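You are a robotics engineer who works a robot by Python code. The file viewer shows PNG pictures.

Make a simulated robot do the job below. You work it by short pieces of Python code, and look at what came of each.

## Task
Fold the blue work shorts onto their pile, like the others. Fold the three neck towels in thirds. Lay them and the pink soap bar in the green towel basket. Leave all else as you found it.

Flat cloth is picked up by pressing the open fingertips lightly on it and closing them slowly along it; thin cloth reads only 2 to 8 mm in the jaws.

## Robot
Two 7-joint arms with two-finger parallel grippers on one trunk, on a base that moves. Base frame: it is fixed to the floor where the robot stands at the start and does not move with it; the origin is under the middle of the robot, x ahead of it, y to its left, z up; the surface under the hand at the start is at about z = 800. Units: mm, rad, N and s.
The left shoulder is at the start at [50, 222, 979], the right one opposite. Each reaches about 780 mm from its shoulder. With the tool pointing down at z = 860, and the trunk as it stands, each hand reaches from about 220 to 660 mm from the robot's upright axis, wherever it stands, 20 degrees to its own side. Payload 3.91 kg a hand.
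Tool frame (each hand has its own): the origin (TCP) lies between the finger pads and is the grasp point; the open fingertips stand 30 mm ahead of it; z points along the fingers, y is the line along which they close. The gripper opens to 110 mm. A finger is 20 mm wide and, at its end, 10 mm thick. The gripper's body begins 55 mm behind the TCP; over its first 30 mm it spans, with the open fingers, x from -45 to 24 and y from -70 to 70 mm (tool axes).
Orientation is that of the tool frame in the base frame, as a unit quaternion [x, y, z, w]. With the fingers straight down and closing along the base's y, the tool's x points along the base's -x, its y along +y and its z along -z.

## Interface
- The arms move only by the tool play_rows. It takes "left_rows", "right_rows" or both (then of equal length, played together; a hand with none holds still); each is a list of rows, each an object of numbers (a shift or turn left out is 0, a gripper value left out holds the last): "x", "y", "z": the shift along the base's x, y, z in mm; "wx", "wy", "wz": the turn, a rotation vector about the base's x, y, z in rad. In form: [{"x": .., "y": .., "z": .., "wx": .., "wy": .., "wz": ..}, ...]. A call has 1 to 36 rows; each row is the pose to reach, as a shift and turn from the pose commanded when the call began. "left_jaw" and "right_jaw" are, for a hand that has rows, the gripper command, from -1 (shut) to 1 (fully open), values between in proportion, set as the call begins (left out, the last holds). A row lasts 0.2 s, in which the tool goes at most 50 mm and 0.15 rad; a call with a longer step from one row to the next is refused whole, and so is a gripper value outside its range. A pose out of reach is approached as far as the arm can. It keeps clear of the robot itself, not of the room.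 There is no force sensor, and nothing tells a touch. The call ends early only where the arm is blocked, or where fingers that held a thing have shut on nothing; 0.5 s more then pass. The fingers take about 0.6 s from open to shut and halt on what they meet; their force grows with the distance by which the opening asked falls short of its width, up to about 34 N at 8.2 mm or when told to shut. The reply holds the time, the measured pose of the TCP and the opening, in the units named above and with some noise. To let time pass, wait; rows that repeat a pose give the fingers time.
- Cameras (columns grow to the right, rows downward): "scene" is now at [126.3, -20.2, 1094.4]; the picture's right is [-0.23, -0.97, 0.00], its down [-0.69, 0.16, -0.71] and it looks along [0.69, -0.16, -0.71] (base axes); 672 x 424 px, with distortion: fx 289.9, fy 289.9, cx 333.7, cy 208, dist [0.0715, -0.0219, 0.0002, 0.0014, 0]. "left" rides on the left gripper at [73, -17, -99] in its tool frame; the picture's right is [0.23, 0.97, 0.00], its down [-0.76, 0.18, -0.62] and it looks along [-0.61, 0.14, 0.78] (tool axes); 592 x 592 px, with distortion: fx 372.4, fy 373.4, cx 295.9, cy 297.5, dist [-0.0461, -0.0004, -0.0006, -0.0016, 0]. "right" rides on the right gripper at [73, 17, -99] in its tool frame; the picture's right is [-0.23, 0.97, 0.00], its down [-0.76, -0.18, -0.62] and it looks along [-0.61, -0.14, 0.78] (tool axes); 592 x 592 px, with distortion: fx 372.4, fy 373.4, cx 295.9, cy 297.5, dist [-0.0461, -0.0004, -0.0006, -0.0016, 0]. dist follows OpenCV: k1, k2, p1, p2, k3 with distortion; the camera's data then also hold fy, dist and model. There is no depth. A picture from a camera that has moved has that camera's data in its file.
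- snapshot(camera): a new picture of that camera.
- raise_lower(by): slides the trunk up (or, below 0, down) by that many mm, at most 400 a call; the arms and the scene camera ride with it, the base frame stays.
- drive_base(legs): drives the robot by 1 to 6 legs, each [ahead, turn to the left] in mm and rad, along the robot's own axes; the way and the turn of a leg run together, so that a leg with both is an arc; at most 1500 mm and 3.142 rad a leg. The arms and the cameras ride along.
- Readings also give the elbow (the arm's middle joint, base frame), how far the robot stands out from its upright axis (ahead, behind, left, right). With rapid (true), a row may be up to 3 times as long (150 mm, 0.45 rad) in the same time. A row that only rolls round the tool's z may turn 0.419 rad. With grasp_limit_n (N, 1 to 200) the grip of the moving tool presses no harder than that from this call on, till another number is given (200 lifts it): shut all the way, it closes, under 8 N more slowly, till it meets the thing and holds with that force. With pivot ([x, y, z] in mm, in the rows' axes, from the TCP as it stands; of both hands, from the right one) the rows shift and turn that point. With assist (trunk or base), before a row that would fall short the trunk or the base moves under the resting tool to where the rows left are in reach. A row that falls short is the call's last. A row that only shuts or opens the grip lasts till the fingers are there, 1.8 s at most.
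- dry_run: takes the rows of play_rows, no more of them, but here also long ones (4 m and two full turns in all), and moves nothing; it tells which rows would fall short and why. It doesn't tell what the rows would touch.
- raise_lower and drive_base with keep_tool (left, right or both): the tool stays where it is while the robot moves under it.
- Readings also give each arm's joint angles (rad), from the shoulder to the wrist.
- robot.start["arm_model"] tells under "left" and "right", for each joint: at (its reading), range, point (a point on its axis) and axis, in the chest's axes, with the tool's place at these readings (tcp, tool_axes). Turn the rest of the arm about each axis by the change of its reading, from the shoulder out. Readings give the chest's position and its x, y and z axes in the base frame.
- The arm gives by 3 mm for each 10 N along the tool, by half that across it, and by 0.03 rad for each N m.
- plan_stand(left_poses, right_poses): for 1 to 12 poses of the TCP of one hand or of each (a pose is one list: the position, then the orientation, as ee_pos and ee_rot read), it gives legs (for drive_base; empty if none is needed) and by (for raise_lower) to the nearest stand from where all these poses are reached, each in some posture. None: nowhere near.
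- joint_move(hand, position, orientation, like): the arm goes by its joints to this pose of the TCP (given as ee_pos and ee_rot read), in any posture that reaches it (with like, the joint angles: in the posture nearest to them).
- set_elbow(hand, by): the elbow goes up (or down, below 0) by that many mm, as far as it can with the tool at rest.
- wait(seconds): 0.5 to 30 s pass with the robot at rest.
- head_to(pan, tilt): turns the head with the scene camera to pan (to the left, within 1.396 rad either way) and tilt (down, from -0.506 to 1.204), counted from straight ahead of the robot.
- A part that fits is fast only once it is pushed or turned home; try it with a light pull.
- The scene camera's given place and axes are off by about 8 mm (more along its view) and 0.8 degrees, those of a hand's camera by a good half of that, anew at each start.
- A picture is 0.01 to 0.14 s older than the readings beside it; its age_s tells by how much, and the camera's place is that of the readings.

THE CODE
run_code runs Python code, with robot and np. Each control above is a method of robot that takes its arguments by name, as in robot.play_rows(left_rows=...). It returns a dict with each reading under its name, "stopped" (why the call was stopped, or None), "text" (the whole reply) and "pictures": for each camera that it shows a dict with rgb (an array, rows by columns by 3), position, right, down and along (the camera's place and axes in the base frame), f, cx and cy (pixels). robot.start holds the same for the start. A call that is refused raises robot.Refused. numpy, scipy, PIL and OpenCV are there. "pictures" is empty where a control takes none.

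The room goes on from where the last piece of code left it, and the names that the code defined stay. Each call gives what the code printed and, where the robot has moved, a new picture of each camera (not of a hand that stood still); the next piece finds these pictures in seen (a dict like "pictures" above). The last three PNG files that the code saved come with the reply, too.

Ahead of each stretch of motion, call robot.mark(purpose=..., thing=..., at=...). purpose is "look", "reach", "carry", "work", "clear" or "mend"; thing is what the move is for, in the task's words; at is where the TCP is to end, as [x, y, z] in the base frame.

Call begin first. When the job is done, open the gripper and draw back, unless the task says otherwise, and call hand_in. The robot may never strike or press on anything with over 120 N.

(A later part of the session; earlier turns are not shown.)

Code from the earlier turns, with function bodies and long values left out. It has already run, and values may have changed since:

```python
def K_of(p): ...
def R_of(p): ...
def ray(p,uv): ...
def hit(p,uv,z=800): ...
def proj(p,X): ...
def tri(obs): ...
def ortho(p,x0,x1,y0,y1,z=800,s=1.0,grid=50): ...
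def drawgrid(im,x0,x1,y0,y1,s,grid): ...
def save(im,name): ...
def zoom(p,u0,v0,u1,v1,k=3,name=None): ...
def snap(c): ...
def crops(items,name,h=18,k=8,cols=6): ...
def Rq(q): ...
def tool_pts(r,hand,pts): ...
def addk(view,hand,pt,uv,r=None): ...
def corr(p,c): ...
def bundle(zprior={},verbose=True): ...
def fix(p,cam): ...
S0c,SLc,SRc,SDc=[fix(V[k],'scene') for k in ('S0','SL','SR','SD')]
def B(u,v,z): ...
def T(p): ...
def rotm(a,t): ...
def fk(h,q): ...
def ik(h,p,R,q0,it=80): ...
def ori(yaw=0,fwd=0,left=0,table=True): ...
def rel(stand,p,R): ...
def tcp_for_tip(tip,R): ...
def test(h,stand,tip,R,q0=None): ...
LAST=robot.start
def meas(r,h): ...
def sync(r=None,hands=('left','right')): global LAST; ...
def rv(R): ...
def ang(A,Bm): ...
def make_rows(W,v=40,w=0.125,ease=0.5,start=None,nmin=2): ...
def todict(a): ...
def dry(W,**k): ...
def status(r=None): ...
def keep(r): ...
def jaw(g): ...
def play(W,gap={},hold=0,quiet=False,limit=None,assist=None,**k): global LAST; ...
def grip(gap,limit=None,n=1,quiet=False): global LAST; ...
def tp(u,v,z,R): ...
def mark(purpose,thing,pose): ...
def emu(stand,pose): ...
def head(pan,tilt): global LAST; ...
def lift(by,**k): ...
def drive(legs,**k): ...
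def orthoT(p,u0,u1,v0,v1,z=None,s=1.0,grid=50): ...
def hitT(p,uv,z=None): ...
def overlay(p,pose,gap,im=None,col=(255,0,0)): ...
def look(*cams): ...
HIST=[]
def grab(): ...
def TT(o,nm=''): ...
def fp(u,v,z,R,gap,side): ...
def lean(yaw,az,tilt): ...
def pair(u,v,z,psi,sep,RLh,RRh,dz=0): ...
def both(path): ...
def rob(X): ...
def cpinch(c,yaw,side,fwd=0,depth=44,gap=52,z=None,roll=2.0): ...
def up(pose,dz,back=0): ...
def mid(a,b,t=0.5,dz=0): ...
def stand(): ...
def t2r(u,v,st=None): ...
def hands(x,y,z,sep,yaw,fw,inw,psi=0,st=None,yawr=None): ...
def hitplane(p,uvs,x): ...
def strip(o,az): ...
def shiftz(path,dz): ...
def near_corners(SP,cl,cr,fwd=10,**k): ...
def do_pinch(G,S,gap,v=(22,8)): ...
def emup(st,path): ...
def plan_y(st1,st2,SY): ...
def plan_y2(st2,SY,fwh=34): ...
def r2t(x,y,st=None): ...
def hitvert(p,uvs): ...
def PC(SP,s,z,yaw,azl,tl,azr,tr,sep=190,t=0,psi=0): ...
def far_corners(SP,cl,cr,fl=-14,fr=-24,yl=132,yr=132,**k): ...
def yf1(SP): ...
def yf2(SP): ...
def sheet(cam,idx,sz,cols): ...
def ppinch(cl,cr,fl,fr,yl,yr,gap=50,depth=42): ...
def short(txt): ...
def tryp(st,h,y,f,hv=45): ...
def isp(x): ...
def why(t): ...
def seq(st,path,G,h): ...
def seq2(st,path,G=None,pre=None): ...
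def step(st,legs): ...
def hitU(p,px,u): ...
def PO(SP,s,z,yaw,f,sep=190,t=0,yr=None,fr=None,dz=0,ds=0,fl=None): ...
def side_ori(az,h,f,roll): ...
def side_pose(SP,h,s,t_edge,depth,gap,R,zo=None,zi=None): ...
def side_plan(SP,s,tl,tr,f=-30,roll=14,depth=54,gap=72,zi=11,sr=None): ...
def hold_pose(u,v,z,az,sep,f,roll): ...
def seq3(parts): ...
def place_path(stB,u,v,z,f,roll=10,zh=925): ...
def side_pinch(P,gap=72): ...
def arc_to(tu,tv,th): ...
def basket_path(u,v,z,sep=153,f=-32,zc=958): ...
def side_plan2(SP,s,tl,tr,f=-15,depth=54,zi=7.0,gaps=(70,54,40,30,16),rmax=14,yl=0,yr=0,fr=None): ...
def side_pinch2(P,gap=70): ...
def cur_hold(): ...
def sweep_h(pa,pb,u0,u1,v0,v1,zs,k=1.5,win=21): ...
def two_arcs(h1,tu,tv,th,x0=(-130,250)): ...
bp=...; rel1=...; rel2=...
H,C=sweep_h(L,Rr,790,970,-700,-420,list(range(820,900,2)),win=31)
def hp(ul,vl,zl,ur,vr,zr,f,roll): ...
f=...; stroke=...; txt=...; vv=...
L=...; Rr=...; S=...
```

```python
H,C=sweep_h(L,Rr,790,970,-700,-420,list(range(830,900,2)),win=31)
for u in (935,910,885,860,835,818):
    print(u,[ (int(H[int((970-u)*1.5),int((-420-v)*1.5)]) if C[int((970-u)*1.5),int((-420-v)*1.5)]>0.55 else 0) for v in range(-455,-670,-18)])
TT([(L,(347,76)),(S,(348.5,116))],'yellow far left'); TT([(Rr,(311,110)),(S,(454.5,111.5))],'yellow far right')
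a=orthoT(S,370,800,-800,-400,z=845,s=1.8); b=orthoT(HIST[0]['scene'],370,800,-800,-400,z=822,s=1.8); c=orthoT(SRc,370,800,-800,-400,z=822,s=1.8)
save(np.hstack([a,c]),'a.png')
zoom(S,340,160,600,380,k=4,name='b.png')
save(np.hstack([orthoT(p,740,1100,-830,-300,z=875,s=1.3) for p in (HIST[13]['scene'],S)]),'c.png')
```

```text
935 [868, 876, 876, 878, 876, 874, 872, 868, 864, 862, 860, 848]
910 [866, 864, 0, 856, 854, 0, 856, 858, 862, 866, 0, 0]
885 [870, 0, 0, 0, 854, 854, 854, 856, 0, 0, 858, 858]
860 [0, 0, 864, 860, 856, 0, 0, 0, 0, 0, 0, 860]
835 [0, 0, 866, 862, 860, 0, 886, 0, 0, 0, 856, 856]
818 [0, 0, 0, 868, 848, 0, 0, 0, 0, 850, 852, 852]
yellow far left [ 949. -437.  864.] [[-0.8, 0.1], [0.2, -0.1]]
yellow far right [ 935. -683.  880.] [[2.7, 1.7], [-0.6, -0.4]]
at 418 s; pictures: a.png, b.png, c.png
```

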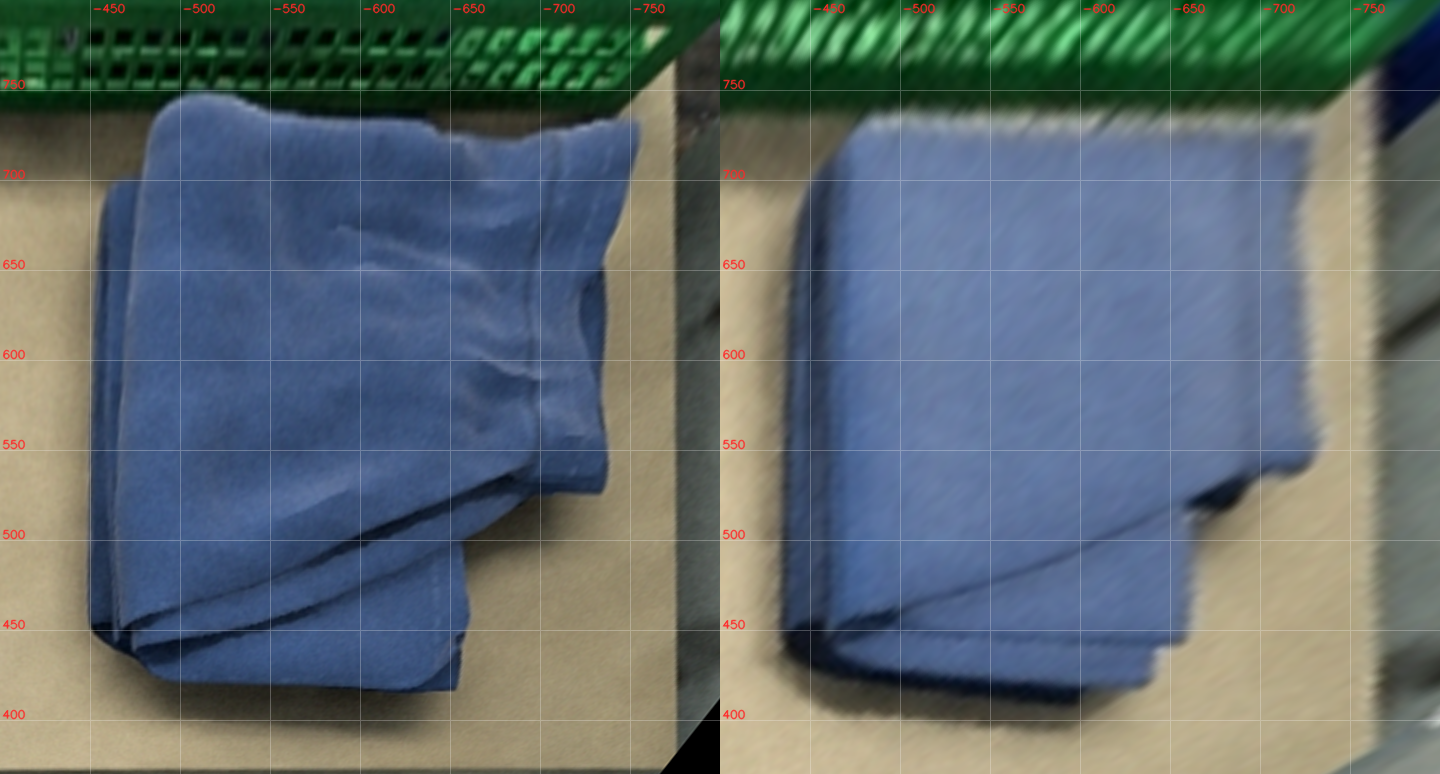

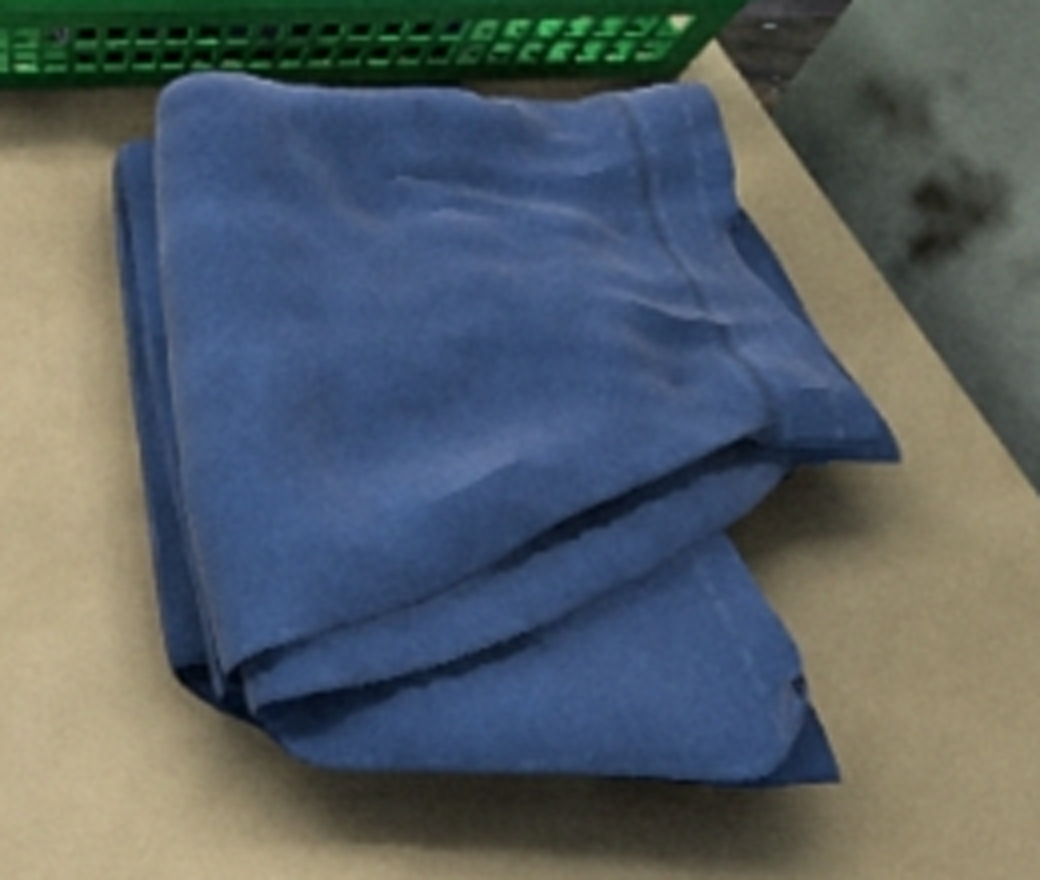

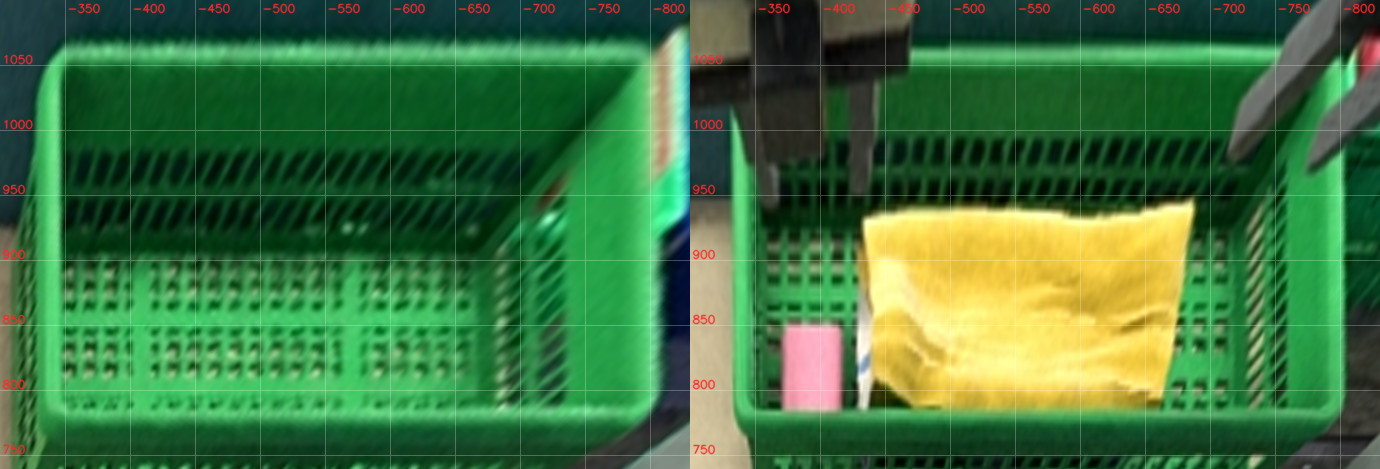

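```python
away=[hp(815,-310,985,862,-590,985,-30,8),hp(745,-185,1000,805,-465,1000,-26,7),hp(650,-85,1005,690,-365,1005,-22,6)]
n,txt=dry(both(away),v=42); print(n,why(txt))
if 'every row' in txt:
    mark('clear','green towel basket',away[-1][0])
    play(both(away),v=42,gap={'left':110,'right':110},limit=200)
    print(T(LAST['right_elbow']))
    S=look('scene'); zoom(S,290,70,600,380,k=3,name='a.png')
```

```text
11 OK
11 rows
t 420.8 stopped None | stand [ 196. -358.] -8.4 chest z 1137.3 out [540.0, 290.0, 580.0, 300.0]
  left tip [ 650.2  -85.6 1004.8] off cmd [ 0.2 -0.6 -0.2] 0.003 gap 110.0 q [1.419, 1.443, -1.145, 2.157, -1.651, 1.48, 0.831]
  right tip [ 689.8 -365.3 1005. ] off cmd [-0.2 -0.3  0. ] 0.002 gap 110.0 q [1.597, 0.147, -1.372, 1.543, -1.876, 1.548, 1.208]
[ 502.2 -650.1 1149. ]
at 421 s; pictures: scene, right, left, a.png
```

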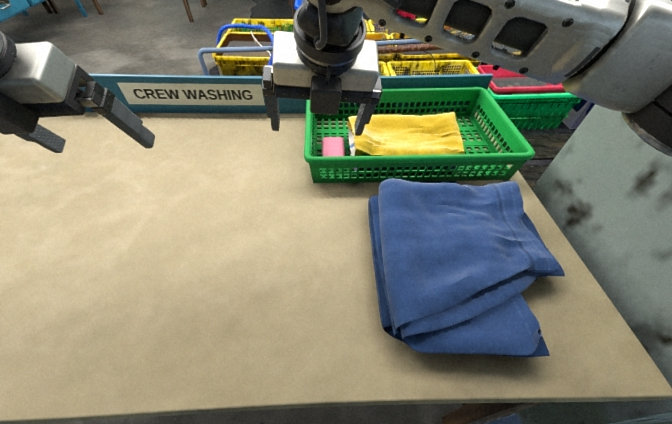

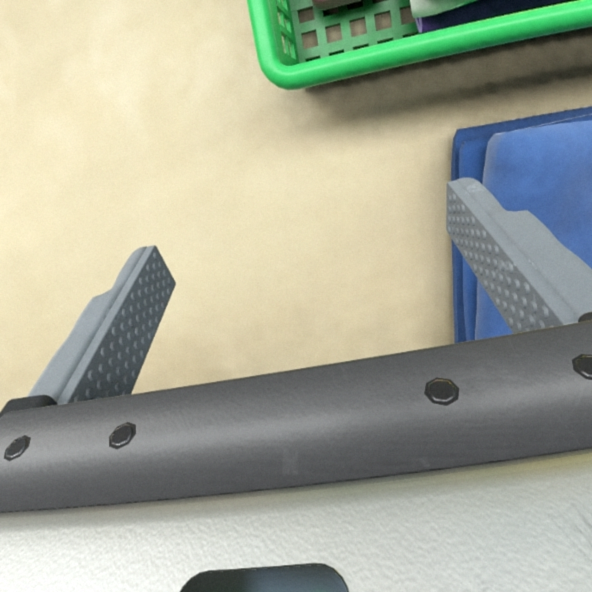

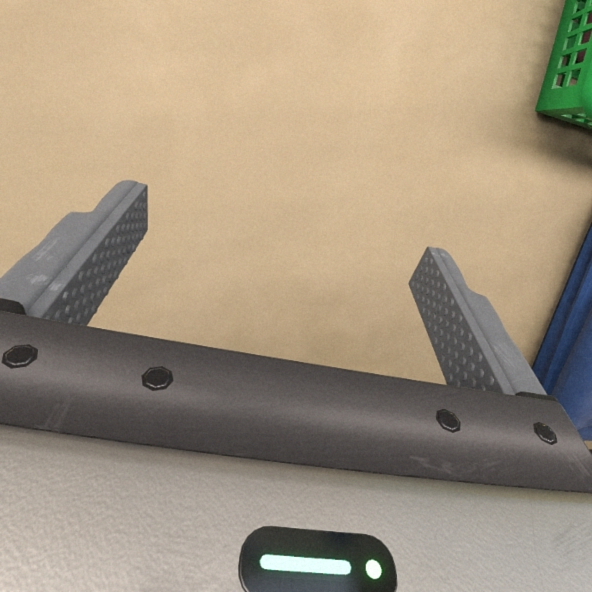

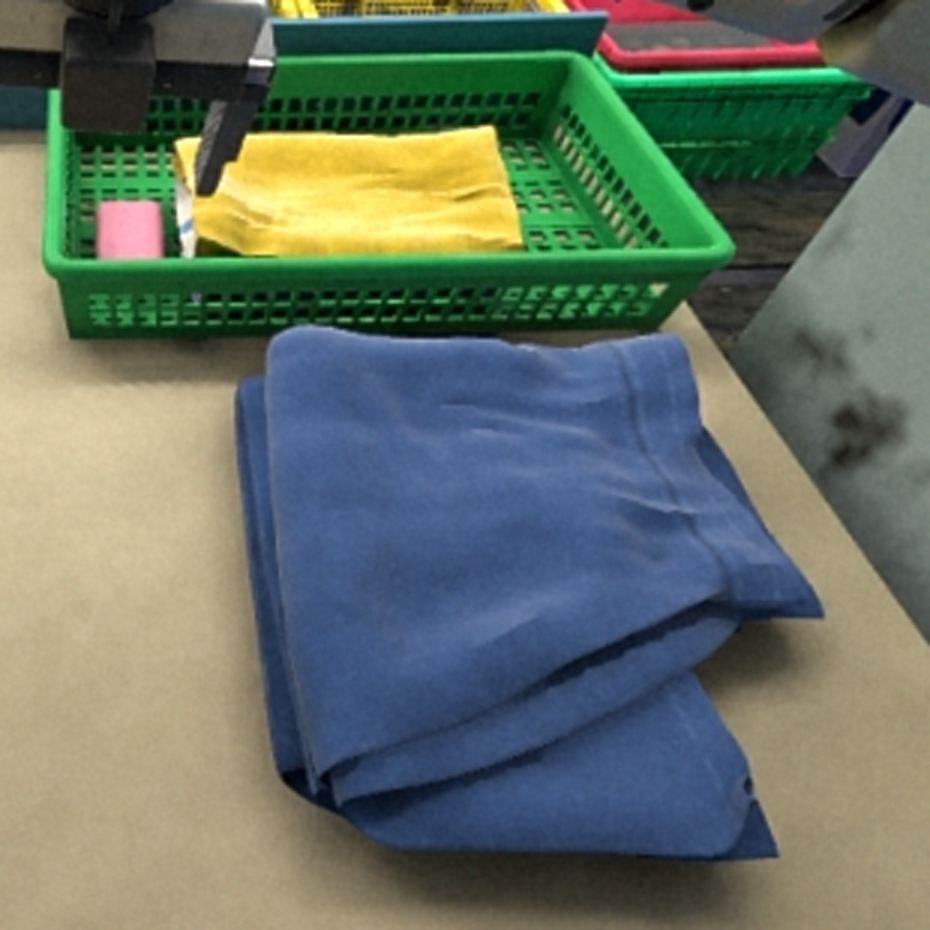

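Request:
hand_in()

```text
Handed in.
```

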